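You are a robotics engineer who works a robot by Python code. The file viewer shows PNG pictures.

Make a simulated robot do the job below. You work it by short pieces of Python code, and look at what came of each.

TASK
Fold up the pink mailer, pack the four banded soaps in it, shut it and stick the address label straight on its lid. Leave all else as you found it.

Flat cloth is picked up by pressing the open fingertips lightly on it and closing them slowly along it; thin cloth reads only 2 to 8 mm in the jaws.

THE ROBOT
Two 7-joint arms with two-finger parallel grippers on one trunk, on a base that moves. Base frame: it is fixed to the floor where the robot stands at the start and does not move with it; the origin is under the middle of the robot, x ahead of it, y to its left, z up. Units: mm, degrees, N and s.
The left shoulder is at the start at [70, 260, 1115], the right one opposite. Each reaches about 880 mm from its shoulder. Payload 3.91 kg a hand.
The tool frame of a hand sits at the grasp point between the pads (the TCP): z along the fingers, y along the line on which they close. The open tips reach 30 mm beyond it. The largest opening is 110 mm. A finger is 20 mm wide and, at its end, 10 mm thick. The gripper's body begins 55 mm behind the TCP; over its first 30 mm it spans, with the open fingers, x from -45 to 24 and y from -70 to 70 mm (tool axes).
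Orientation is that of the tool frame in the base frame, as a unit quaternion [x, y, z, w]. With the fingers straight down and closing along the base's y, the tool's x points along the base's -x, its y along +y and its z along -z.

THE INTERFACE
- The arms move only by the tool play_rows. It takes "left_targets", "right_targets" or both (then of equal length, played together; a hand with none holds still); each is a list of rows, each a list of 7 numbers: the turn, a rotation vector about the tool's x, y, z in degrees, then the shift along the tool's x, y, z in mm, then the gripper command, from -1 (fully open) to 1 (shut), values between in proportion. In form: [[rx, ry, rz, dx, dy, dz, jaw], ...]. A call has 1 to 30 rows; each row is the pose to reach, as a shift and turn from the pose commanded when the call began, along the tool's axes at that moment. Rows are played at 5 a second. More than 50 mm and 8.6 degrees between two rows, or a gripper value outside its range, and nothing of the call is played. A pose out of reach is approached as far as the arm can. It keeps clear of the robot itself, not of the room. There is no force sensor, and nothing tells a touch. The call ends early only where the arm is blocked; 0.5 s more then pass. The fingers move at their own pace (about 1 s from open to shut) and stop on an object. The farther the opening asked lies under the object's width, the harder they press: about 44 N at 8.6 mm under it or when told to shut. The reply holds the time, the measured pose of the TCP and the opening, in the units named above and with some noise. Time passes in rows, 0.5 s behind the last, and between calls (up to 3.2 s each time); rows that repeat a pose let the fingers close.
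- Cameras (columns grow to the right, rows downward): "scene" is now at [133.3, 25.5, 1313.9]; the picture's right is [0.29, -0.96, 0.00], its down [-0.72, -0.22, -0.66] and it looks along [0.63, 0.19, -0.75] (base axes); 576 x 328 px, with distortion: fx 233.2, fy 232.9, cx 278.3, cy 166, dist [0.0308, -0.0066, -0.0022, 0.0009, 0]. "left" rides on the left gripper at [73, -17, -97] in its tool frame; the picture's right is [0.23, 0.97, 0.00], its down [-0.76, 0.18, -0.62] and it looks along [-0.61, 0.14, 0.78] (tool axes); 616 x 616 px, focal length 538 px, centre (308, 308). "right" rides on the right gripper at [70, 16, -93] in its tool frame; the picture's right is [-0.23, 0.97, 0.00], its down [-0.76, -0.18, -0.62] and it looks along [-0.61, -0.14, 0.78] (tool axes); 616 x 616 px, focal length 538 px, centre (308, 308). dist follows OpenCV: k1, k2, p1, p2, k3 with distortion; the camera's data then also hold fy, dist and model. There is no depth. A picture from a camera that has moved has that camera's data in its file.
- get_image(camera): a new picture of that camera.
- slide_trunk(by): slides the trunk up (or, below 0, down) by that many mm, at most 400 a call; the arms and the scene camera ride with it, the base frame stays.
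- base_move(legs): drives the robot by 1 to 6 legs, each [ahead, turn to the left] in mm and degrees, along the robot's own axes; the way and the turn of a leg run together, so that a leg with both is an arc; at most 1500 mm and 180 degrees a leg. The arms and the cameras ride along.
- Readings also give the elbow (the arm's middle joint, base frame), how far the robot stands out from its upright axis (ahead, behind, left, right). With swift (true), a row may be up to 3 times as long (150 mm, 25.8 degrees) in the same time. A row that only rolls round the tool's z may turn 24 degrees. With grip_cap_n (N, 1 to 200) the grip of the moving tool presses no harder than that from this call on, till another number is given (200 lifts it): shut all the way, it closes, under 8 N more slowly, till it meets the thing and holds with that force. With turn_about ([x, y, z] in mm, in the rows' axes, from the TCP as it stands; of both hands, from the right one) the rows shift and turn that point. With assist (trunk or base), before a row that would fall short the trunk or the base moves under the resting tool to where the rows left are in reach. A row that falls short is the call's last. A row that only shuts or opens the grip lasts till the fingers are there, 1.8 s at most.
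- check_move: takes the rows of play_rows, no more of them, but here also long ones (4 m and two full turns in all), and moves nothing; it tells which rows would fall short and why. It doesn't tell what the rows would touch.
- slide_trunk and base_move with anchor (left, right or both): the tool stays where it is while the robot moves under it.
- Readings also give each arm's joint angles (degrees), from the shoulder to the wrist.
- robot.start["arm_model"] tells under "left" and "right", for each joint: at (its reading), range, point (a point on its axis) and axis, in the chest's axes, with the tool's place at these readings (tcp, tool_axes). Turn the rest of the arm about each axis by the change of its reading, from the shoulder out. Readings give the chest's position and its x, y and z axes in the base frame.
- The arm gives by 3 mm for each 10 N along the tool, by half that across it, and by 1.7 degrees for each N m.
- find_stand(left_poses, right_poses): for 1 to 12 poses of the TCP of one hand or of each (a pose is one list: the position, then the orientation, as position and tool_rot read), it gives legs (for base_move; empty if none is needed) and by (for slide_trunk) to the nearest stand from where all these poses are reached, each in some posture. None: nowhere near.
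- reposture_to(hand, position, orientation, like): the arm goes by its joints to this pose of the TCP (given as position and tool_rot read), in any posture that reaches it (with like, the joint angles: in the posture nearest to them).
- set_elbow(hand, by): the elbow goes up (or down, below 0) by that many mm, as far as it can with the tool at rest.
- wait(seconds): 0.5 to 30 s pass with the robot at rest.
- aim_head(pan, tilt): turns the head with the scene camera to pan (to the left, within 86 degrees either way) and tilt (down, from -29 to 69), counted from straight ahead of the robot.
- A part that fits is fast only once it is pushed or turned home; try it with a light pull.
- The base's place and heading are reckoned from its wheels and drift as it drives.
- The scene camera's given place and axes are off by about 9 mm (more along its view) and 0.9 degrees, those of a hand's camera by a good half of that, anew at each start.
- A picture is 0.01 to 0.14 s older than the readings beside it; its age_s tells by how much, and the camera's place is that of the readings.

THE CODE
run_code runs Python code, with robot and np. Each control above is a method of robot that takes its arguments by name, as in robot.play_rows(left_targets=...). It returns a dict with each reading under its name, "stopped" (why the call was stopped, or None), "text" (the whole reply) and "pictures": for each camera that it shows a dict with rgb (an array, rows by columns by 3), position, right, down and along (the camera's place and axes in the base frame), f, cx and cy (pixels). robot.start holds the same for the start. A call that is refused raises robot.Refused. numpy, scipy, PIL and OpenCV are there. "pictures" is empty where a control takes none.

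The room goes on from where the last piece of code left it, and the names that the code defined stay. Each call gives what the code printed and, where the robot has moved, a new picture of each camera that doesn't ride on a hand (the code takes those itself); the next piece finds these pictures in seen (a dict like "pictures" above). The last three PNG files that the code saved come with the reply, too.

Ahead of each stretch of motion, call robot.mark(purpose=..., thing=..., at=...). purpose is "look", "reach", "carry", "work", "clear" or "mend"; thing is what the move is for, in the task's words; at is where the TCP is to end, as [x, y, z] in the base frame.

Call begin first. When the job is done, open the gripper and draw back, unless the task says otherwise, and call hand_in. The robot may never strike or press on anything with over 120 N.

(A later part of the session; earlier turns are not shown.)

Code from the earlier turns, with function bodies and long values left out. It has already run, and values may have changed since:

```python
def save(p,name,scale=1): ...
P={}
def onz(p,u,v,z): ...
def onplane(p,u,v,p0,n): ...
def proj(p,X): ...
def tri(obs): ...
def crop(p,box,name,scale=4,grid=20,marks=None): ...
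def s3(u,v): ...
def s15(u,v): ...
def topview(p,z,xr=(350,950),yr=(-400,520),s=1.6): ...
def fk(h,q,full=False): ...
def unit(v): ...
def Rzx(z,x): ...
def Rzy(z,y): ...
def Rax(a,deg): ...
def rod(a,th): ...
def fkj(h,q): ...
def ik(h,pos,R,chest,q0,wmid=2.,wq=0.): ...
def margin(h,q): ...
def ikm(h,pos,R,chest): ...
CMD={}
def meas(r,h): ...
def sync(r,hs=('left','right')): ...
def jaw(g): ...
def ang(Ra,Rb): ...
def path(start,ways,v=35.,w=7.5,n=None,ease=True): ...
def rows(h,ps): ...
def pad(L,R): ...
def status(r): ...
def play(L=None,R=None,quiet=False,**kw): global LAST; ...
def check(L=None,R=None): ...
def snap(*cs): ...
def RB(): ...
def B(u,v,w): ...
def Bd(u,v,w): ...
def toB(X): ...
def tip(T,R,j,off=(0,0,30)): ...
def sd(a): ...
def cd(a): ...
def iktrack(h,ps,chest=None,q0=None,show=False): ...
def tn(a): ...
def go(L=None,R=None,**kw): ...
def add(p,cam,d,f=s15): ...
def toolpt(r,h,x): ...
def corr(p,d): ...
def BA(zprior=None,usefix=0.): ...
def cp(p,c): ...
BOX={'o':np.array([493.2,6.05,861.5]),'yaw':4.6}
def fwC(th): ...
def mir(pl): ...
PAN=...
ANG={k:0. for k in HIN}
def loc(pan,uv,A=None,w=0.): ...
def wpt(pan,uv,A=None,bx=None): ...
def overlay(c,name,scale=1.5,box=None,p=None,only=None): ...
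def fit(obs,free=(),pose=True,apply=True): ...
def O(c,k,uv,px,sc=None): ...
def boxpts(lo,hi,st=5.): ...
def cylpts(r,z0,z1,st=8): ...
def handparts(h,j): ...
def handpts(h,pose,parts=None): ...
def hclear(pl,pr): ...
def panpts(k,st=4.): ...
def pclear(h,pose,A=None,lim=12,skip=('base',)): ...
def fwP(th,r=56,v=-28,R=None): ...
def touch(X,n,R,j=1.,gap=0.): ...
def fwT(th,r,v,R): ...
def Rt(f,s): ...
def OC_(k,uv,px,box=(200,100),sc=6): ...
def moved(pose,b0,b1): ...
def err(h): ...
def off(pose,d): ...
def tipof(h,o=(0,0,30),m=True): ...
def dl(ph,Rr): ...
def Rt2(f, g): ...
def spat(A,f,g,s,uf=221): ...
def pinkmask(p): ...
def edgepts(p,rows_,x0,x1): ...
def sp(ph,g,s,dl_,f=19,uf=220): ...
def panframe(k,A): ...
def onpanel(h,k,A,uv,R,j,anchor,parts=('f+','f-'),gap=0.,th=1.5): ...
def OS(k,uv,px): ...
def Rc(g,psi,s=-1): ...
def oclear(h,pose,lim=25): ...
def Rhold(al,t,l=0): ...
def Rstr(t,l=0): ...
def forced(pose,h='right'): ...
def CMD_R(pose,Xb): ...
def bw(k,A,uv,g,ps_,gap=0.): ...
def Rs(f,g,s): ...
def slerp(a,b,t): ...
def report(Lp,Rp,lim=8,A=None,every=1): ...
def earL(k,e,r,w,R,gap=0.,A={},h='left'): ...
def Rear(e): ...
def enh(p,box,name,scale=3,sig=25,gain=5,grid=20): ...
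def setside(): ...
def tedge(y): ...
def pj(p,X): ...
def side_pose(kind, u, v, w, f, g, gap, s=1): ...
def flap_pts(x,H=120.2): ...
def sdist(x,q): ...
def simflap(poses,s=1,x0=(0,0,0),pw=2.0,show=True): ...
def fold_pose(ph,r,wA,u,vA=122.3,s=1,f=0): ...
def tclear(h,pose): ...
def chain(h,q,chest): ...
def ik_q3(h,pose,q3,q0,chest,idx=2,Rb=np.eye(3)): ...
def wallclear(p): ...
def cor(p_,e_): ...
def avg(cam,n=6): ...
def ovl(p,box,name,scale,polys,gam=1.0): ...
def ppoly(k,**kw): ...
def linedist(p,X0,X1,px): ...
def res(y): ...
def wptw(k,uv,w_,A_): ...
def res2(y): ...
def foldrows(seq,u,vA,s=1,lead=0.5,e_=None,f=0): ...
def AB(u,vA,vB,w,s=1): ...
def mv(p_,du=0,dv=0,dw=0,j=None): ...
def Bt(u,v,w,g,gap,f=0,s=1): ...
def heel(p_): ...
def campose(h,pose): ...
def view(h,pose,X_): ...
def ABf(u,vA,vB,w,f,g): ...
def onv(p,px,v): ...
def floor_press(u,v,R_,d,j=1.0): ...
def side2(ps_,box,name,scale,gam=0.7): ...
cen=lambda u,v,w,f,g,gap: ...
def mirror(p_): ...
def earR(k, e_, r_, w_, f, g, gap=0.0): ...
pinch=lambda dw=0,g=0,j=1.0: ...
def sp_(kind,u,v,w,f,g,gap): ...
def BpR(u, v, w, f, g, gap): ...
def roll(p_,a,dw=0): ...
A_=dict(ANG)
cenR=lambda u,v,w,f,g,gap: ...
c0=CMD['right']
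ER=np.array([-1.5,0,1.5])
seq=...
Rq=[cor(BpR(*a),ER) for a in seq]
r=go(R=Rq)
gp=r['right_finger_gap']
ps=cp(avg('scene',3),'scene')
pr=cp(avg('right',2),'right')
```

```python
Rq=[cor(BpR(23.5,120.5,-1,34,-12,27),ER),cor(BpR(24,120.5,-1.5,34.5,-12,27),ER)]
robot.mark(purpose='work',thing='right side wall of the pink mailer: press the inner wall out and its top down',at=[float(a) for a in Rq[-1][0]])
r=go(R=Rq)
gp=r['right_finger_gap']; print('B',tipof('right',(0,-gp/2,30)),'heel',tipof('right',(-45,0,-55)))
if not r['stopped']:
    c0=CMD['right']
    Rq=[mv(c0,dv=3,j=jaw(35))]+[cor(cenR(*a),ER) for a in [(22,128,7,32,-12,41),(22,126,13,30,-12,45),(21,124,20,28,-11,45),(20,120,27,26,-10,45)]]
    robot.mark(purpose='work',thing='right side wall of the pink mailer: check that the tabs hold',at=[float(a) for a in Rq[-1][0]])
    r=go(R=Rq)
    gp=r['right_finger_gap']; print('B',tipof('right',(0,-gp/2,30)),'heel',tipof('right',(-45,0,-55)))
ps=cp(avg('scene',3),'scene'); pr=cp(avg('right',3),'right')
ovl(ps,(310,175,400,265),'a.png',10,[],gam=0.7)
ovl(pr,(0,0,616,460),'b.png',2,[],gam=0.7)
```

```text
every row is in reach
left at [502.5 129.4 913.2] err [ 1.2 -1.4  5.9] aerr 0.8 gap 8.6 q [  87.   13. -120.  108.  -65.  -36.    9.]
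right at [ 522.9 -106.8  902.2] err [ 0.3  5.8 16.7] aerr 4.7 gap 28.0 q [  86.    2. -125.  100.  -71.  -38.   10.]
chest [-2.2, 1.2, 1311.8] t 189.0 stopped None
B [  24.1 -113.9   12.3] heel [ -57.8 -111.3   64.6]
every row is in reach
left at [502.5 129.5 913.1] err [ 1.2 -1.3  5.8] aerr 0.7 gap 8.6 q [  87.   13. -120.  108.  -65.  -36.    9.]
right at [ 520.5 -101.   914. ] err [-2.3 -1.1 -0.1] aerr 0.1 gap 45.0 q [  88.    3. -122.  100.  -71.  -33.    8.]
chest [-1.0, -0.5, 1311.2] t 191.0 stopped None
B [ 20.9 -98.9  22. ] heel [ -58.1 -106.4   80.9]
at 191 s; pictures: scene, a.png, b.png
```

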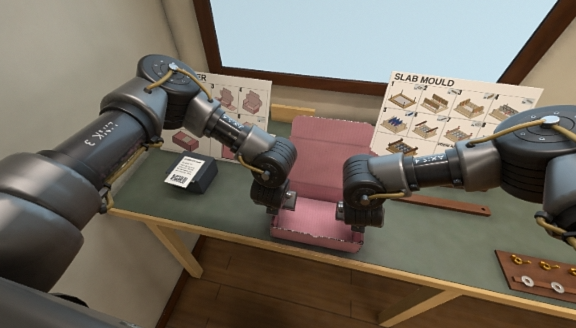

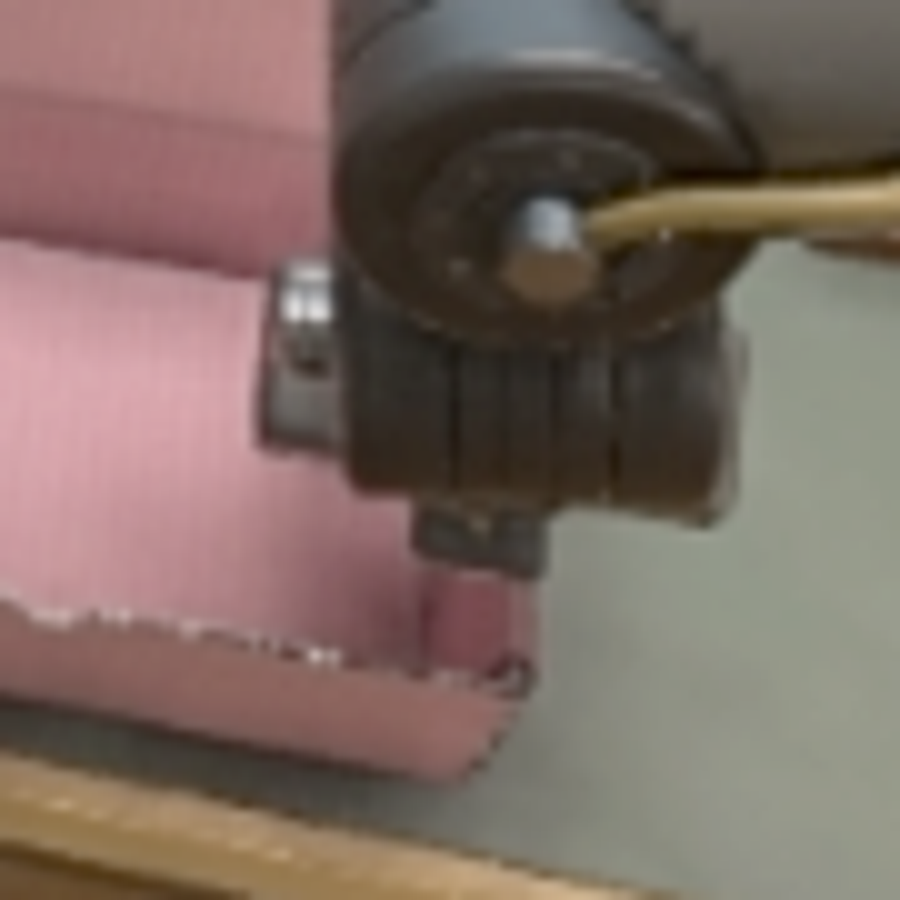

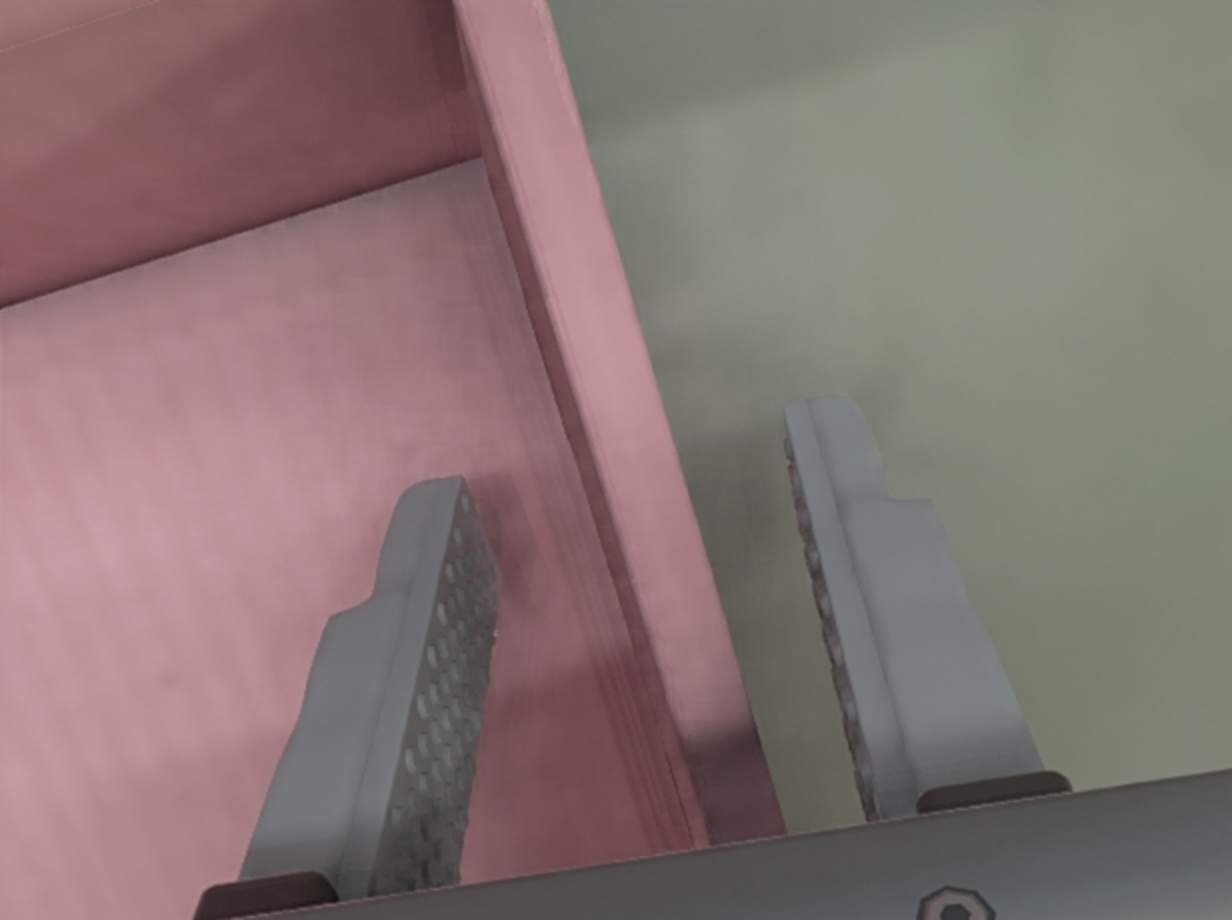

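```python
pr=cp(avg('right',8),'right')
for nm,uv,z in [('foot',(485,162),862),('foot',(545,360),862),('foot',(615,570),862),('foot',(680,800),862),('top in',(455,5),932),('top in',(600,470),932),('top in',(708,840),932),('top out',(551,5),932),('top out',(685,480),932),('top out',(788,832),932)]:
    print(nm,toB(onz(pr,uv[0]/2,uv[1]/2,z)))
enh(P['right'],(225,60,325,260),'a.png',6,sig=8,gain=8)
enh(P['right'],(290,300,390,440),'b.png',7,sig=8,gain=8)
```

```text
foot [  74.4 -114.     0. ]
foot [  42.8 -114.     0. ]
foot [   6.2 -115.1    0. ]
foot [ -36.7 -114.3    0. ]
top in [  72.8 -116.    70. ]
top in [  27.4 -116.6   70. ]
top in [ -14.6 -116.3   70. ]
top out [  70.4 -124.7   70. ]
top out [  23.9 -124.6   70. ]
top out [ -16.4 -125.    70. ]
at 191 s; pictures: a.png, b.png
```

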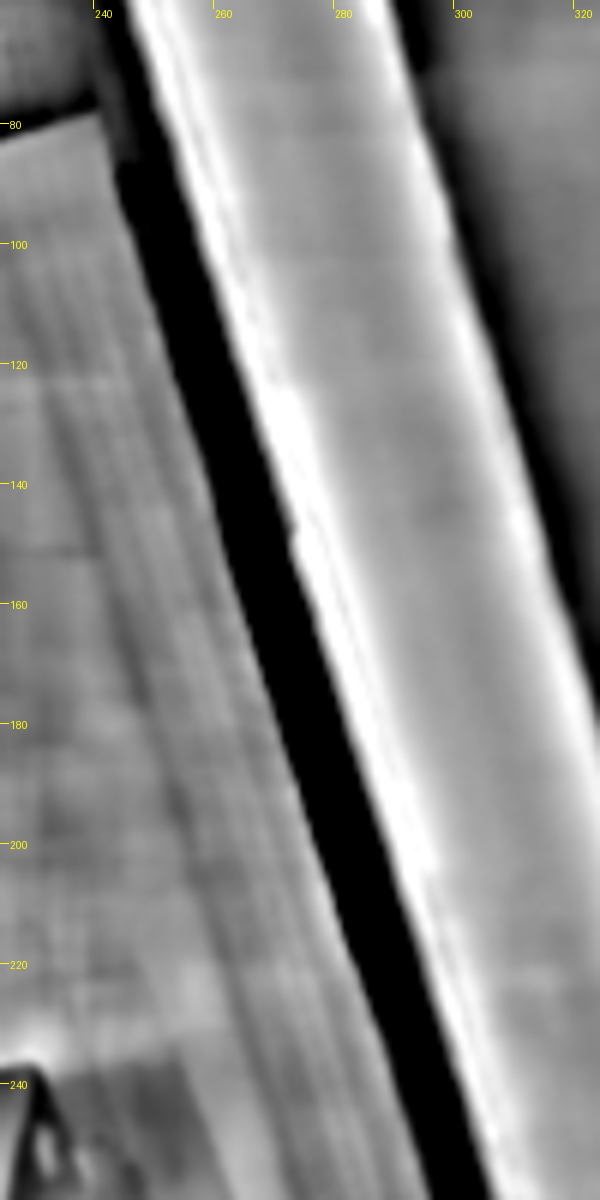

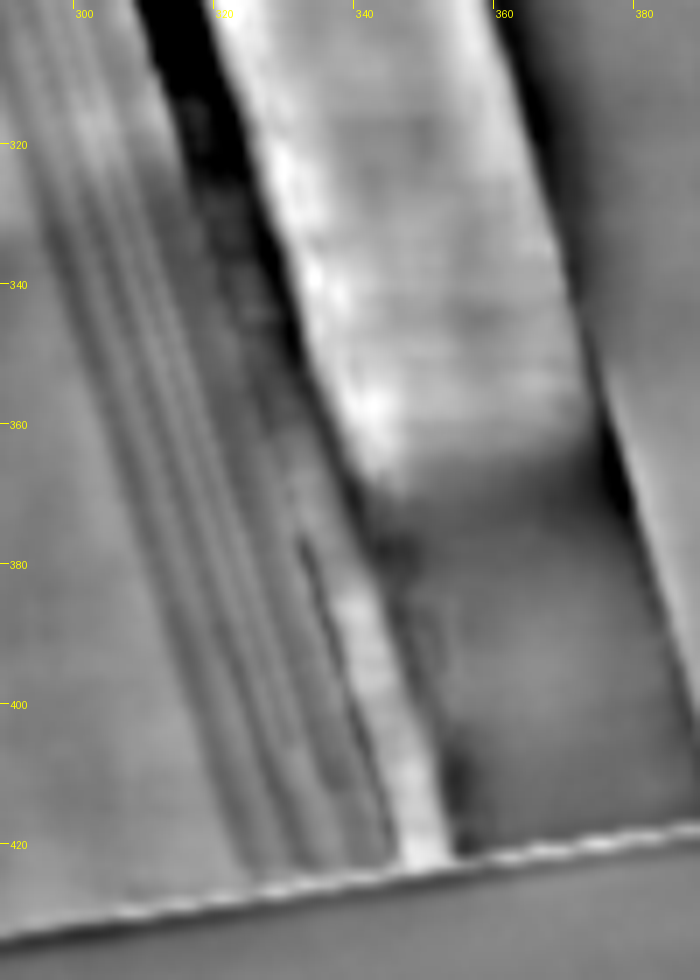

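```python
robot.mark(purpose='look',thing='banded soaps',at=[float(a) for a in CMD['right'][0]])
r=robot.aim_head(pan=-36,tilt=36); LAST=r
q_=avg('scene',8); save(q_,'scene.png',3)
```

```text
at 193 s; pictures: scene, scene.png
```

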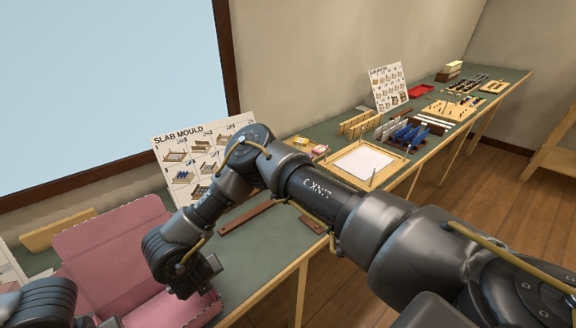

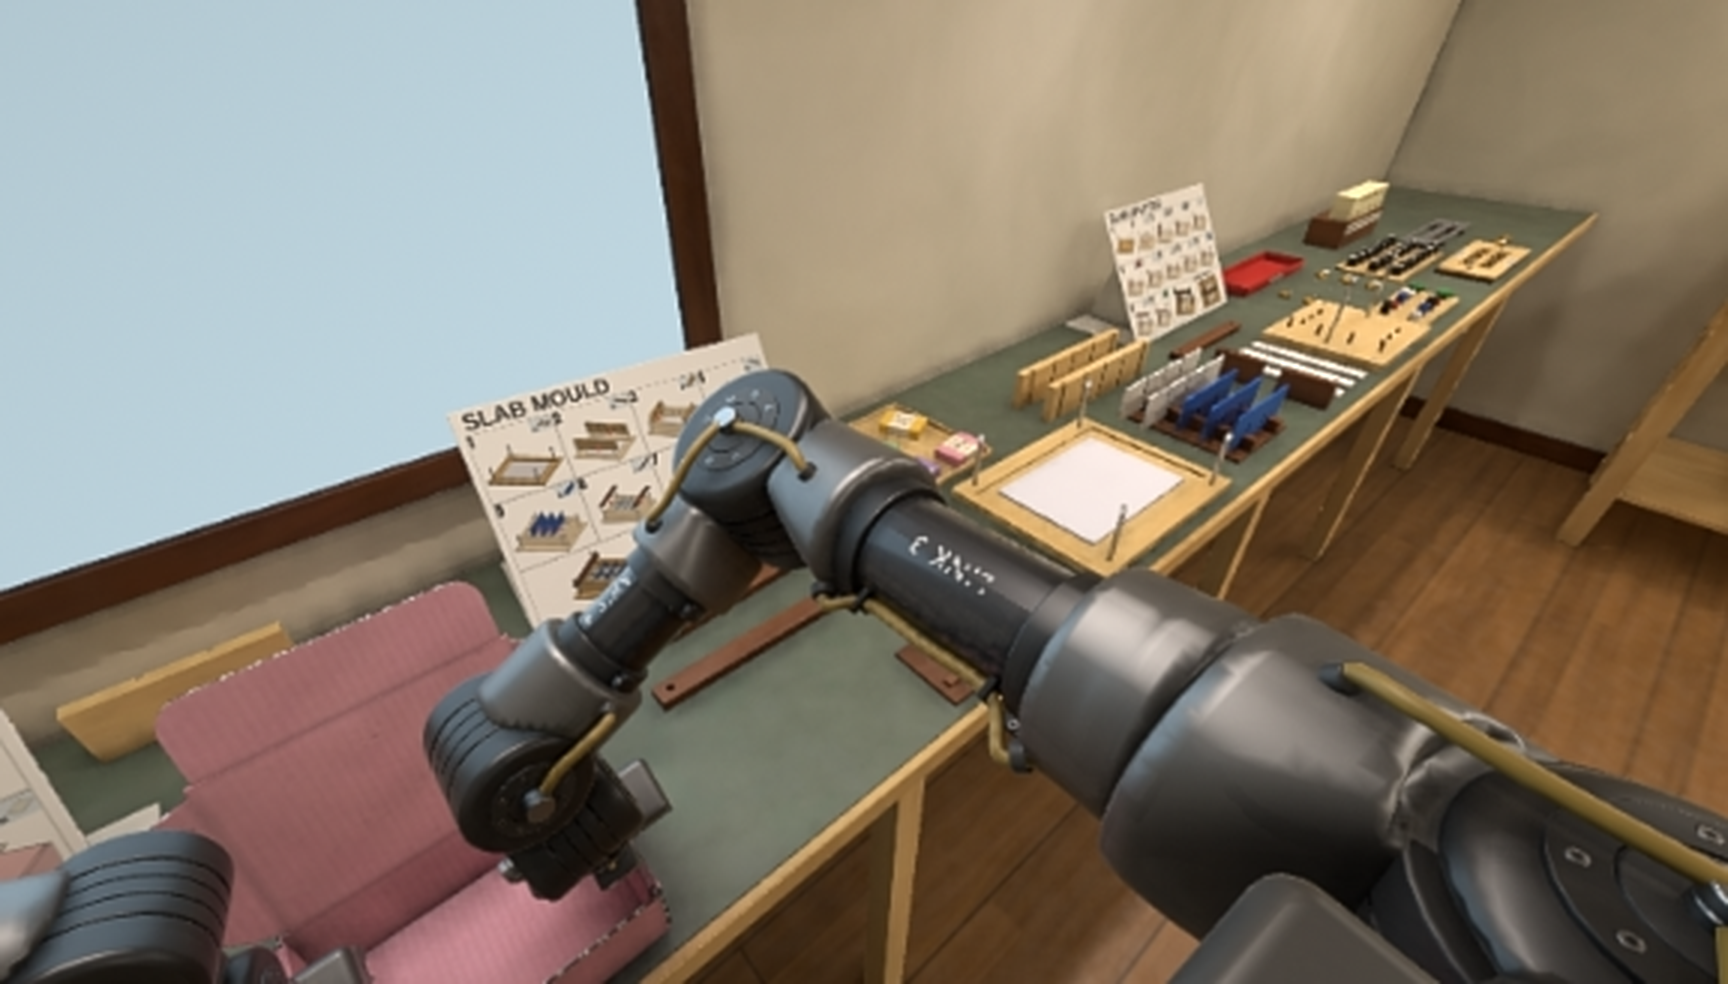

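```python
ps=cp(P['scene'],'scene')
crop(P['scene'],(270,110,420,200),'a.png',9,10)
for nm,px,z in [('yellow',(300,139),895),('pink',(319,147.5),895),('tray far corner',(297,134),880),('tray right corner',(329,150),880),('rod1 foot',(325.5,162),880),('rod2 foot',(360.5,142),880),('rod3 foot',(405,160),880),('rod4 foot',(371,186),880),('mould corner',(318,164),878),('mould corner',(370,192),878),('brace top',(302,259),840),('brace bottom',(298,328),300)]:
    print(nm,onz(ps,px[0],px[1],z))
```

```text
yellow [ 964.3 -820.4  895. ]
pink [ 837.8 -841.4  895. ]
tray far corner [1039.8 -862.2  880. ]
tray right corner [ 805.9 -883.8  880. ]
rod1 foot [ 739.  -791.4  880. ]
rod2 foot [  762.  -1079.5   880. ]
rod3 foot [  524.6 -1108.2   880. ]
rod4 foot [ 501.1 -817.5  880. ]
mould corner [ 750.2 -753.   878. ]
mould corner [ 481.5 -785.2  878. ]
brace top [ 432.2 -383.   840. ]
brace bottom [ 426.  -389.7  300. ]
at 193 s; pictures: a.png
```

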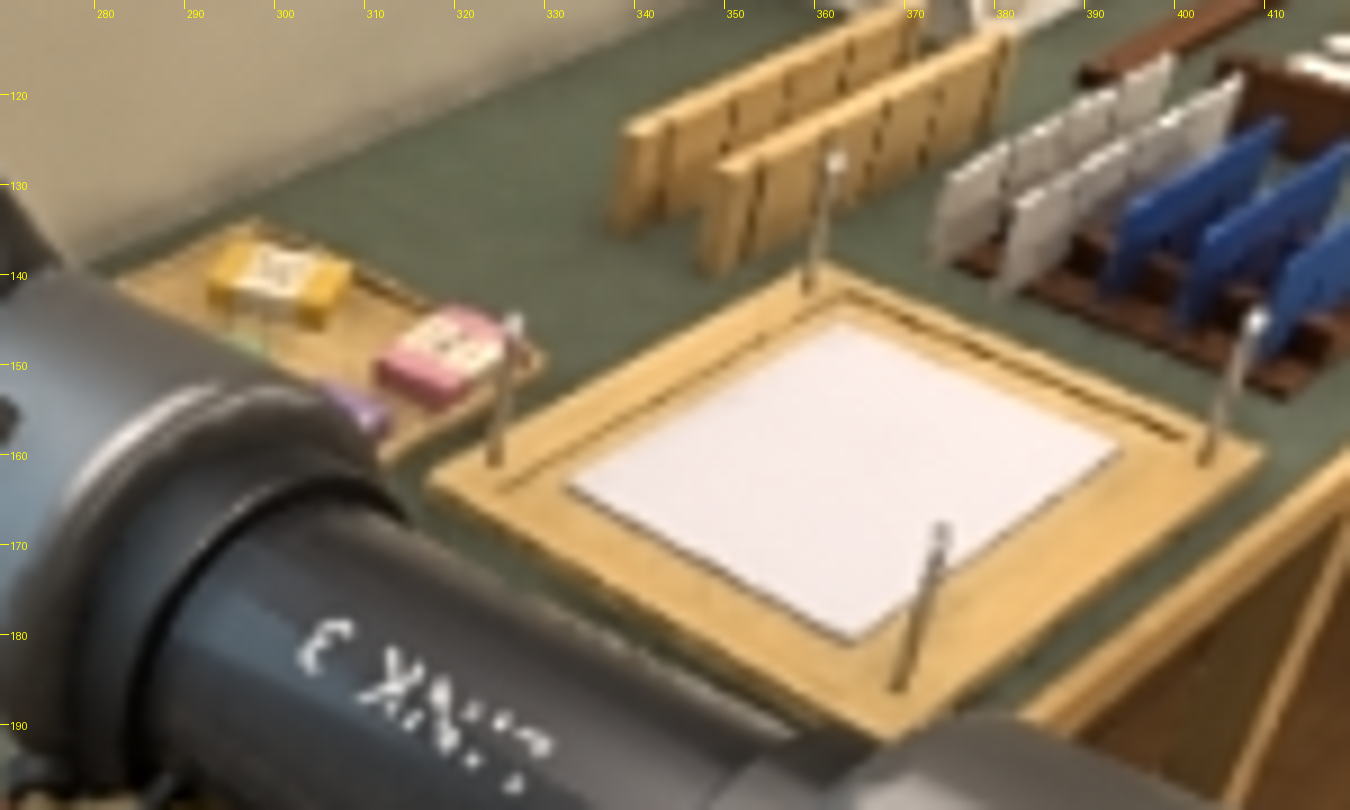

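```python
BOX['o']=B(0.5,-1.2,0); ANG.update(oR=90,tR=90,iR=90,eFR=90,eBR=90)
cL=CMD['left']; cR=CMD['right']
viewL=tip(B(2,8,58),Rs(22,42,1),1.0)
Lw=[mv(cL,dw=5,j=jaw(24)),tip(B(12,117,60),Rs(24,0,1),jaw(30)),tip(B(6,108,90),Rs(23,10,1),jaw(24)),tip(B(3,60,80),Rs(22,28,1),1.0),viewL]
Lq=[Lw[0],Lw[0]]+path(Lw[0],Lw[1:],v=28,w=7)
parkR=(np.array([380.,-270,1110]),Rzx([0.26,0,-0.966],[0.966,0,0.26]),jaw(45))
Rw=[cenR(14,120,62,24,-6,45),cenR(0,135,110,21,0,45),parkR]
Rq=path(cR,Rw,v=32,w=7)
n_=max(len(Lq),len(Rq)); Lq+=[Lq[-1]]*(n_-len(Lq)); Rq+=[Rq[-1]]*(n_-len(Rq))
print([view('left',viewL,B(u,-112,w)).tolist() for u,w in[(-55,0),(55,0),(0,70)]])
for a,b in zip(Lq,Rq): print(round(hclear(a,b)[0]),pclear('left',a,lim=7),pclear('right',b,lim=7))
check(L=Lq,R=Rq)
```

```text
[[399.0, 277.0, 282.0], [408.0, 45.0, 240.0], [546.0, 185.0, 214.0]]
78 {'f+/tL': 6.2, 'f+/iL': 6.7} {}
87 {'f+/tL': 6.2, 'f+/iL': 6.7} {}
102 {'f+/tL': 6.6} {}
118 {} {}
136 {} {}
157 {} {}
179 {} {}
200 {} {}
222 {} {}
246 {} {}
263 {'body/eFL': 1.4, 'body/oL': 1.1, 'body/tL': 0.4, 'body/iL': 3.2} {}
270 {'body/eFL': 0.6, 'body/oL': 0.8, 'body/tL': 1.2, 'body/iL': 0.5} {}
right hand would fall short: row 11, 12 (row 11: joint 3, 4 at its end (1 is at the shoulder); short by 22.0 mm and 1.0 degrees; the last pose is in reach with the trunk moved by 100.0 mm; with assist the robot looks for a place from which the rows are in reach)
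at 193 s; pictures: scene
```

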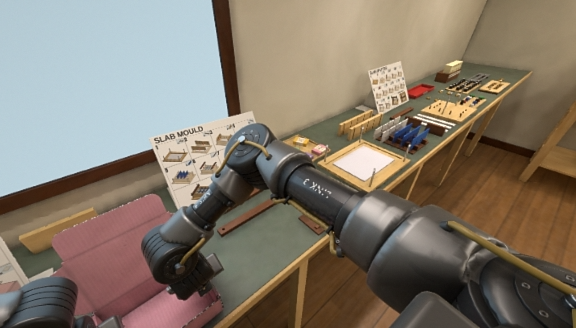

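```python
viewL=tip(B(2,-22,68),Rs(22,42,1),1.0)
Lw=[mv(cL,dw=5,j=jaw(24)),tip(B(12,117,60),Rs(24,0,1),jaw(30)),tip(B(6,106,92),Rs(23,10,1),jaw(24)),tip(B(3,45,88),Rs(22,29,1),1.0),viewL]
Lq=[Lw[0],Lw[0]]+path(Lw[0],Lw[1:],v=30,w=7)
parkR=(np.array([500.,-300,1130]),Rzx([sd(25),0,-cd(25)],[cd(25),0,sd(25)]),jaw(45))
Rq=path(cR,[cenR(14,120,62,24,-6,45),cenR(4,135,110,24,0,45),parkR],v=32,w=7)
n_=max(len(Lq),len(Rq)); Lq+=[Lq[-1]]*(n_-len(Lq)); Rq+=[Rq[-1]]*(n_-len(Rq))
print([(round(hclear(a,b)[0]),pclear('left',a,lim=9),pclear('right',b,lim=9)) for a,b in zip(Lq,Rq)][3:])
robot.mark(purpose='clear',thing='pink mailer (left camera checks the right tabs on the way)',at=[float(a) for a in viewL[0]])
r=go(L=Lq,R=Rq)
pl=cp(avg('left',8),'left')
ovl(pl,(0,0,616,460),'b.png',2,[],gam=0.8)
ovl(pl,(340,0,460,330),'a.png',4,[],gam=0.7)
q_=avg('scene',8); crop(q_,(240,110,360,190),'c.png',10,10)
```

```text
[(118, {}, {}), (136, {'f-/oL': 8.3, 'f-/tL': 8.8}, {}), (158, {}, {}), (177, {}, {}), (194, {}, {}), (213, {}, {}), (233, {}, {}), (252, {}, {}), (259, {}, {})]
every row is in reach
left at [498.6  11.2 952.1] err [-0.9  0.8  1.4] aerr 0.1 gap 0.3 q [  74.   28. -107.  109.  -20.  -27.  -36.]
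right at [ 499.5 -300.4 1129.4] err [-0.5 -0.4 -0.6] aerr 0.5 gap 45.0 q [ 117.   47. -114.  130.  -71.  -13.  -10.]
chest [1.0, 0.9, 1313.9] t 196.1 stopped None
at 196 s; pictures: scene, b.png, a.png, c.png
```

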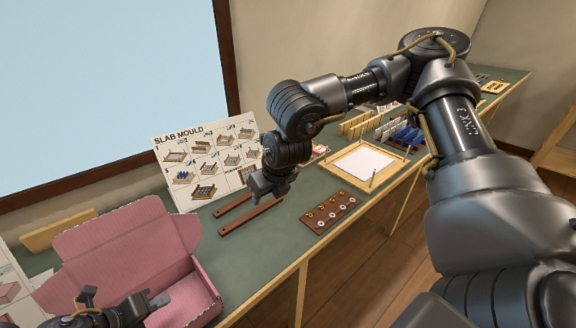

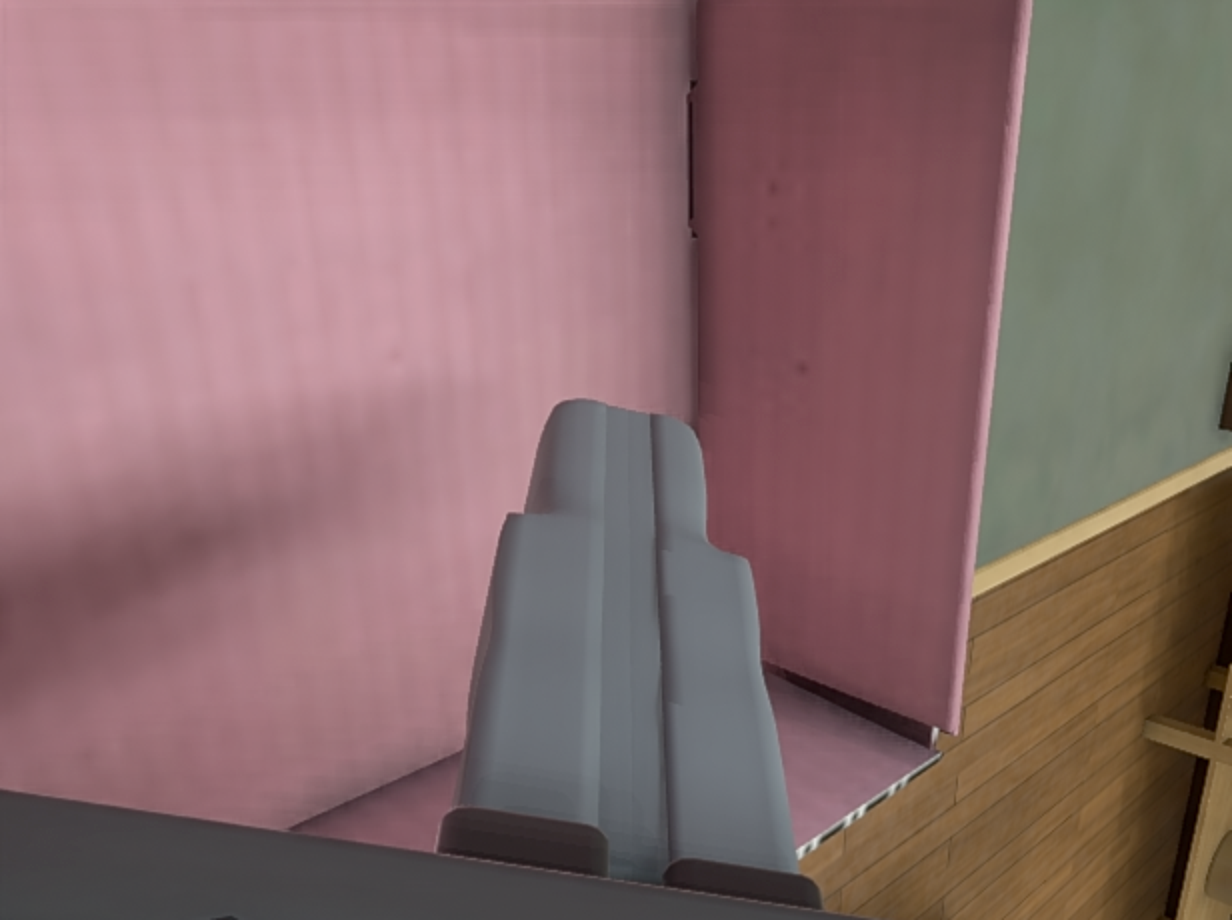

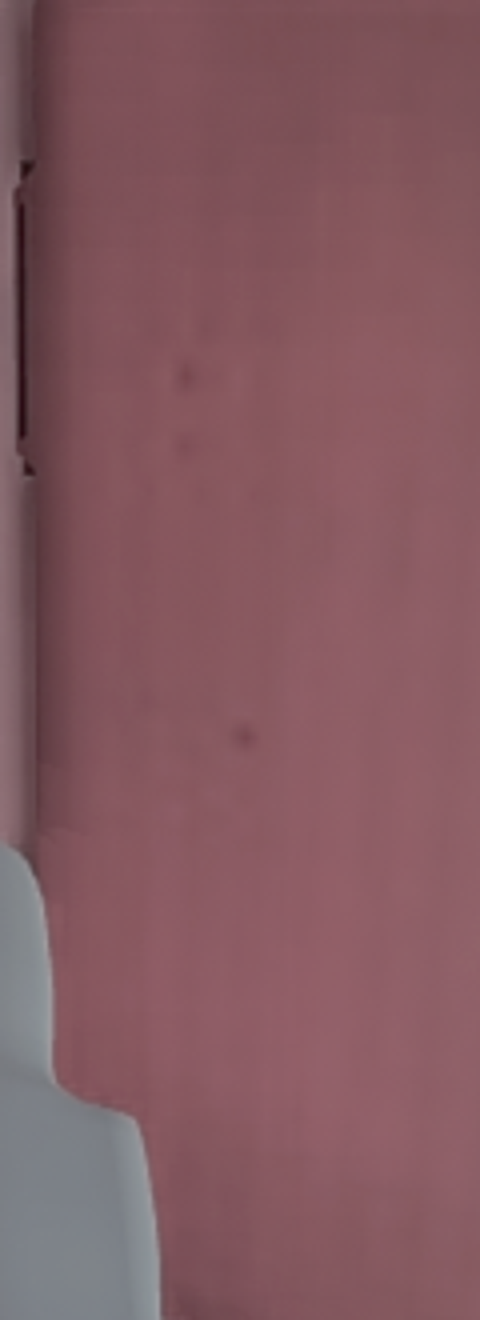

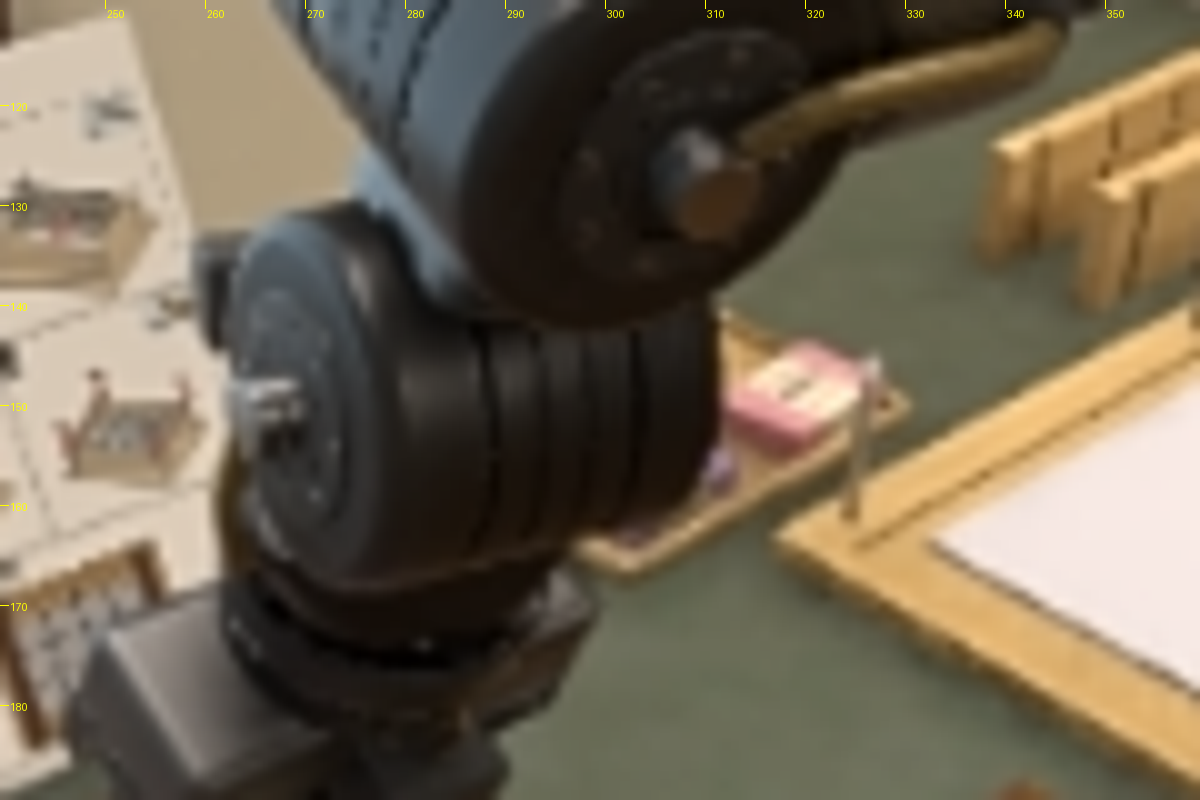

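```python
ovl(pl,(330,25,370,135),'a.png',10,[],gam=0.7)
for nm,px,z in [('slot corner',(345,41),862),('slot corner',(346,118),862),('tab tip',(343.5,80),862),('wall bottom',(349,20),862),('wall bottom',(349,150),862),('front foot',(145,414),862),('front foot',(230,375),862)]: print(nm,toB(onz(pl,px[0],px[1],z)))
for px in [(516,3),(498,180),(480,365)]: print('top',toB(onz(pl,px[0],px[1],862+72.5)))
```

```text
slot corner [  57.2 -113.8    0. ]
slot corner [  26.4 -114.2    0. ]
tab tip [  42.  -112.7    0. ]
wall bottom [  65.2 -116.3    0. ]
wall bottom [  12.5 -116.1    0. ]
front foot [-74.2  -0.2   0. ]
front foot [-73.6 -40.2   0. ]
top [  63.4 -119.4   72.5]
top [   5.2 -119.3   72.5]
top [ -73.5 -119.9   72.5]
at 196 s; pictures: a.png
```

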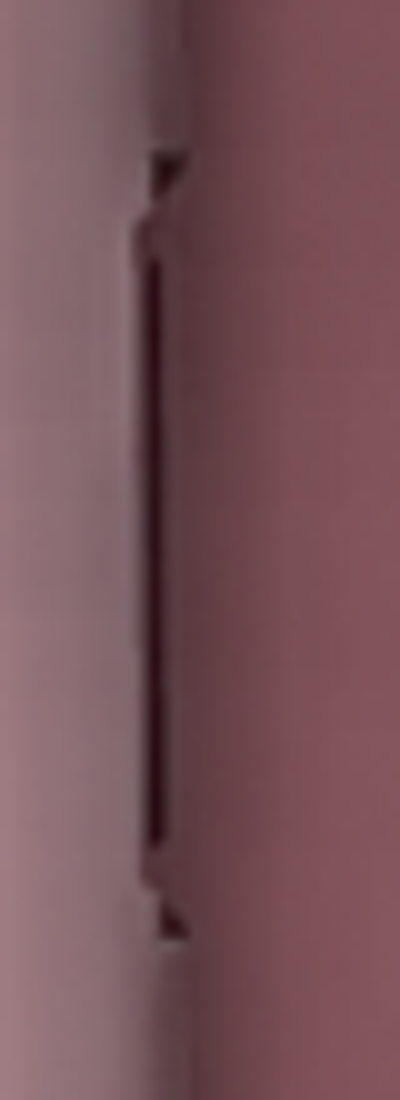

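```python
BOX['o']=B(1.5,-2.5,0)
ER=np.array([-1.5,0,0.5])
hL=floor_press(2,8,Rs(20,36,1),6); hL0=floor_press(2,8,Rs(20,36,1),-4)
Lq=path(CMD['left'],[floor_press(2,2,Rs(21,39,1),-30),hL0],v=20,w=5)+[floor_press(2,8,Rs(20,36,1),2),hL]
Rw=[cenR(10,135,115,22,-3,45),cenR(17,119,78,22,-6,40),cenR(19,120,45,22,-9,36),cor(BpR(21,105,16,22,-12,31),ER)]
Ra=path(CMD['right'],Rw,v=30,w=7)
Rb=[cor(BpR(*a),ER) for a in [(21,109,13,22,-12,27),(21,114,12.5,22,-12,27),(21,118,12.5,22,-12,27),(21,120,12.5,22,-12,27),(21,120,12.5,22,-12,27)]]
Rq=Ra+Rb; Lq+=[hL]*(len(Rq)-len(Lq))
print([view('left',hL0,B(u,-112,w)).tolist() for u,w in[(-55,0),(55,0)]],heel(Rb[-1]))
print([(round(hclear(a,b)[0]),{k:v for k,v in pclear('left',a,lim=9).items()},{k:v for k,v in pclear('right',b,lim=5).items()}) for a,b in zip(Lq,Ra)])
print(hclear(hL0,BpR(21,113,11,28,-12,27)))
check(L=Lq,R=Rq)
```

```text
[[483.0, 330.0, 244.0], [526.0, 64.0, 201.0]] [ -51.4 -115.7   74.8]
[(254, {}, {}), (239, {'body/eFL': 2.2, 'body/oL': 3.8, 'body/tL': 1.5, 'body/iL': 1.9}, {}), (219, {'body/eFL': 1.3, 'body/oL': 1.2, 'body/tL': 0.9, 'body/iL': 0.3}, {}), (195, {'body/eFL': 1.2, 'body/eBL': 2.4, 'body/oL': 0.5, 'body/tL': 1.0, 'body/iL': 0.6}, {}), (170, {'body/eFL': 0.8, 'body/eBL': 1.6, 'body/oL': 0.5, 'body/tL': 1.3, 'body/iL': 1.7}, {}), (146, {'body/eFL': 1.2, 'body/eBL': 0.8, 'body/oL': 0.5, 'body/tL': 1.4, 'body/iL': 1.1}, {}), (125, {'body/eFL': 1.4, 'body/eBL': 1.1, 'body/oL': 0.5, 'body/tL': 1.2, 'body/iL': 1.1}, {}), (102, {'body/eFL': 1.4, 'body/eBL': 1.1, 'body/oL': 0.5, 'body/tL': 1.2, 'body/iL': 1.1}, {}), (76, {'body/eFL': 1.4, 'body/eBL': 1.1, 'body/oL': 0.5, 'body/tL': 1.2, 'body/iL': 1.1}, {}), (49, {'body/eFL': 1.4, 'body/eBL': 1.1, 'body/oL': 0.5, 'body/tL': 1.2, 'body/iL': 1.1}, {}), (33, {'body/eFL':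 1.4, 'body/eBL': 1.1, 'body/oL': 0.5, 'body/tL': 1.2, 'body/iL': 1.1}, {}), (25, {'body/eFL': 1.4, 'body/eBL': 1.1, 'body/oL': 0.5, 'body/tL': 1.2, 'body/iL': 1.1}, {}), (22, {'body/eFL': 1.4, 'body/eBL': 1.1, 'body/oL': 0.5, 'body/tL': 1.2, 'body/iL': 1.1}, {'f+/oR': 3.5, 'f+/tR': 3.8})]
(28.1, 'body', 'body')
every row is in reach
at 196 s; pictures: scene
```

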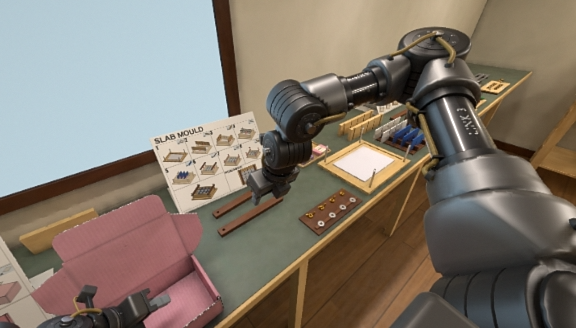

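```python
viewL=tip(B(2,42,80),Rs(22,46,1),1.0)
Lq=path(CMD['left'],[tip(B(2,10,80),Rs(22,44,1),1.0),viewL],v=22,w=5)
ER=np.array([-1.5,0,0.3])
Rw=[cenR(12,135,118,26,-3,45),cenR(19,120,80,28,-7,40),cenR(20,122,48,30,-10,36),cenR(21,123.5,22.5,30,-11,36)]
Ra=path(CMD['right'],[cor(w_,ER) for w_ in Rw],v=30,w=7)
Ra=[(p_[0],p_[1],jaw(45 if toB(p_[0])[2]>115 else 37)) for p_ in Ra]
Rq=Ra+[(Ra[-1][0],Ra[-1][1],1.0)]*4; Lq+=[viewL]*(len(Rq)-len(Lq))
print([view('left',viewL,B(u,-112,w)).tolist() for u,w in[(-55,0),(55,0)]],heel(Ra[-1]))
print([(round(hclear(a,b)[0]),{k:v for k,v in pclear('left',a,lim=9).items()},{k:v for k,v in pclear('right',b,lim=6).items()}) for a,b in zip(Lq,Ra)])
check(L=Lq,R=Rq)
```

```text
[[388.0, 247.0, 321.0], [390.0, 42.0, 277.0]] [ -58.2 -107.4   72. ]
[(253, {}, {}), (237, {'body/eFL': 7.4, 'body/tL': 5.1, 'body/iL': 6.5}, {}), (224, {}, {}), (212, {}, {}), (190, {}, {}), (165, {}, {}), (143, {}, {}), (124, {}, {}), (107, {}, {}), (92, {}, {}), (81, {}, {}), (74, {}, {}), (73, {}, {'body/eFR': 4.9, 'body/oR': 4.4, 'body/tR': 3.8, 'body/iR': 4.7})]
every row is in reach
at 196 s; pictures: scene
```

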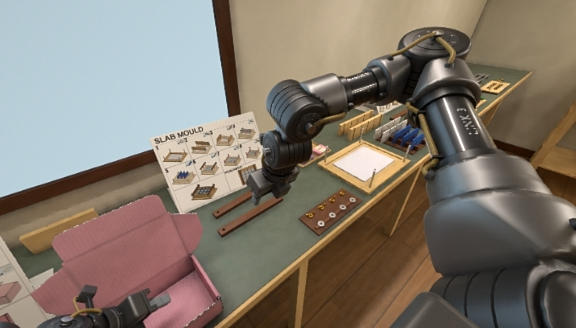

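```python
robot.mark(purpose='mend',thing='right inner wall of the pink mailer: press it out against the ears',at=[float(a) for a in Rq[-1][0]])
r=go(L=Lq,R=Rq)
gp=r['right_finger_gap']; print('B',tipof('right',(0,-gp/2,30)),'heel',tipof('right',(-45,0,-55)))
pl=cp(avg('left',6),'left'); PL0=pl
ovl(pl,(0,0,616,460),'b.png',2,[],gam=0.8)
ovl(pl,(360,10,420,270),'a.png',5,[],gam=0.7)
```

```text
every row is in reach
left at [494.1  72.7 963.4] err [-2.4 -0.7  2.1] aerr 0.4 gap 0.3 q [  73.   39. -106.  113.  -16.  -18.  -43.]
right at [ 524.5 -104.3  913.4] err [-0.1  2.1  3.7] aerr 3.8 gap 10.8 q [  88.    5. -124.  103.  -68.  -39.   10.]
chest [-1.1, 0.5, 1313.2] t 200.4 stopped None
B [  23.4 -114.4   25.2] heel [ -58.4 -107.1   75.6]
at 200 s; pictures: scene, b.png, a.png
```

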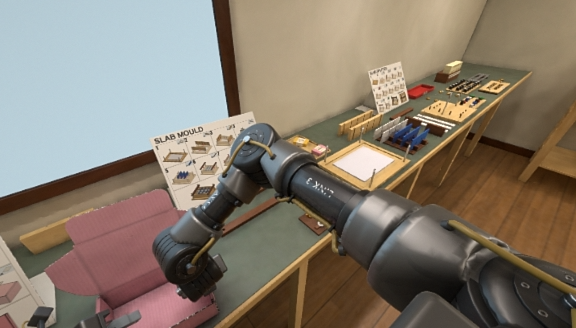

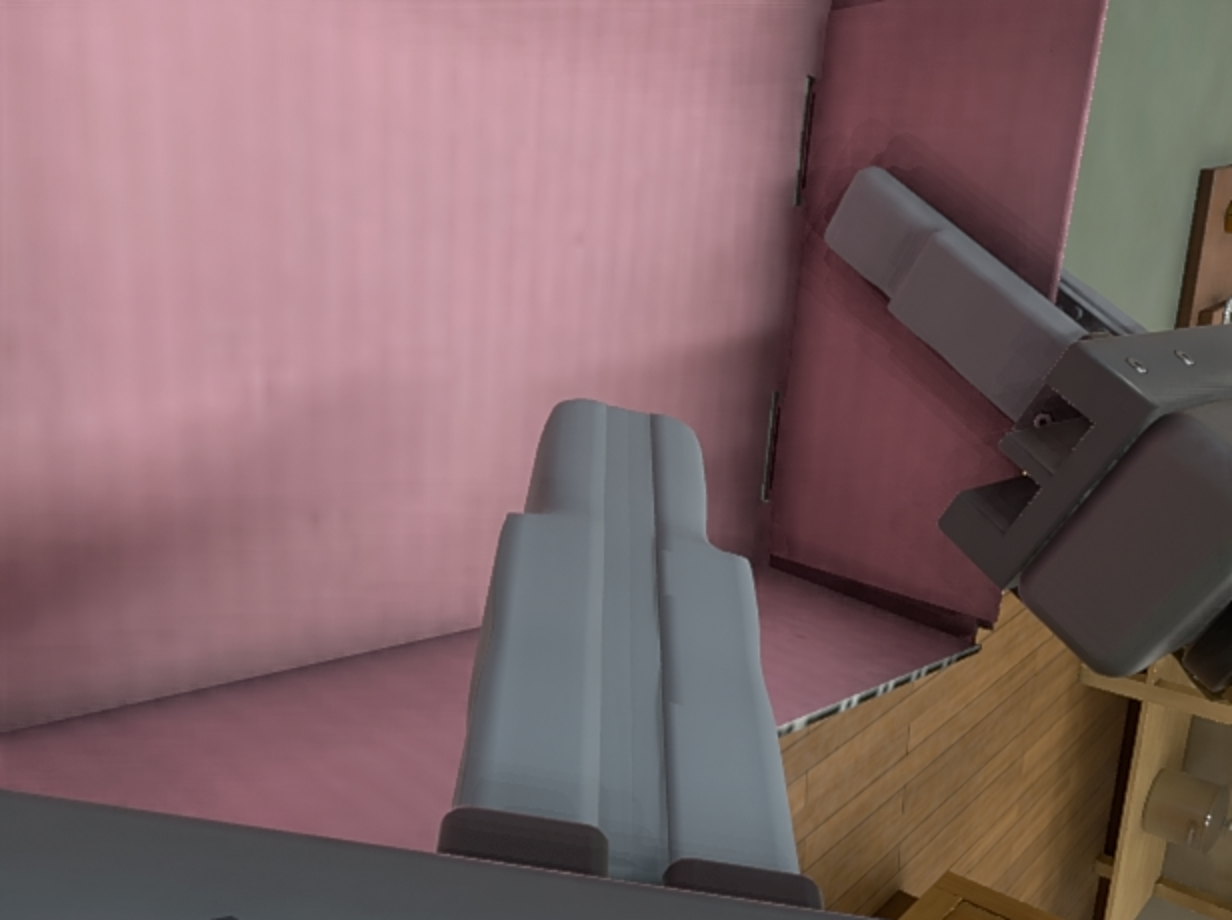

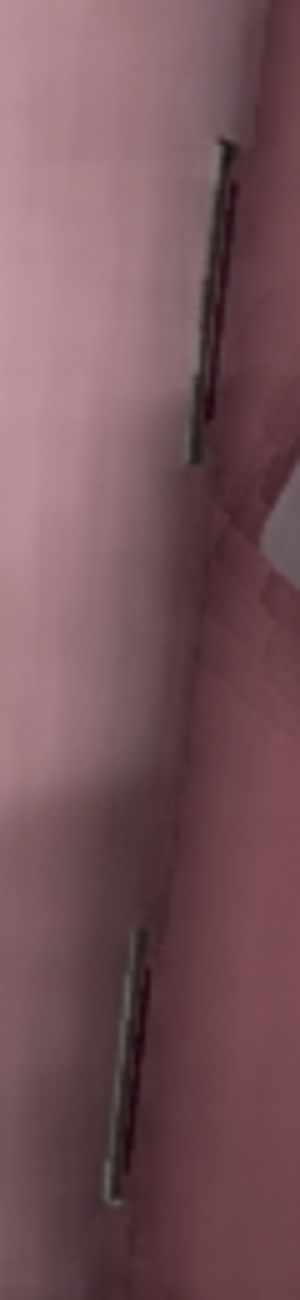

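```python
seq=[(21,123.5,21,30,-11),(21,123.5,17,30.5,-11),(21.5,123.5,13,31.5,-11),(22,123.5,9,32.5,-11),(22.5,123.5,5.5,33.5,-11),(23,123.5,2.5,34.5,-11),(23,123.5,2.5,34.5,-11)]
Rq=[cor(cenR(*a,0),ER) for a in seq]
print([round(heel(p_)[2],1) for p_ in Rq])
robot.mark(purpose='work',thing='right side wall of the pink mailer: press the inner wall out and its top down',at=[float(a) for a in Rq[-1][0]])
r=go(R=Rq,grip_cap_n=16)
gp=r['right_finger_gap']; print('B',tipof('right',(0,-gp/2,30)),'heel',tipof('right',(-45,0,-55)))
pl=cp(avg('left',6),'left'); PL1=pl
ovl(pl,(0,0,616,460),'b.png',2,[],gam=0.8)
side2([PL0,PL1],(360,10,420,270),'a.png',5)
```

```text
[np.float64(70.5), np.float64(65.8), np.float64(60.3), np.float64(54.9), np.float64(49.9), np.float64(45.5), np.float64(45.5)]
every row is in reach
left at [492.1  73.8 962.9] err [-4.4  0.4  1.6] aerr 0.3 gap 0.3 q [  73.   39. -106.  113.  -16.  -18.  -43.]
right at [ 522.5 -105.8  907.4] err [-2.1  0.6 18.9] aerr 3.4 gap 14.0 q [  86.    4. -125.  101.  -69.  -41.   11.]
chest [-2.5, -0.3, 1313.2] t 202.1 stopped None
B [  22.2 -114.9   19.4] heel [ -61.1 -107.4   67.5]
at 202 s; pictures: scene, b.png, a.png
```

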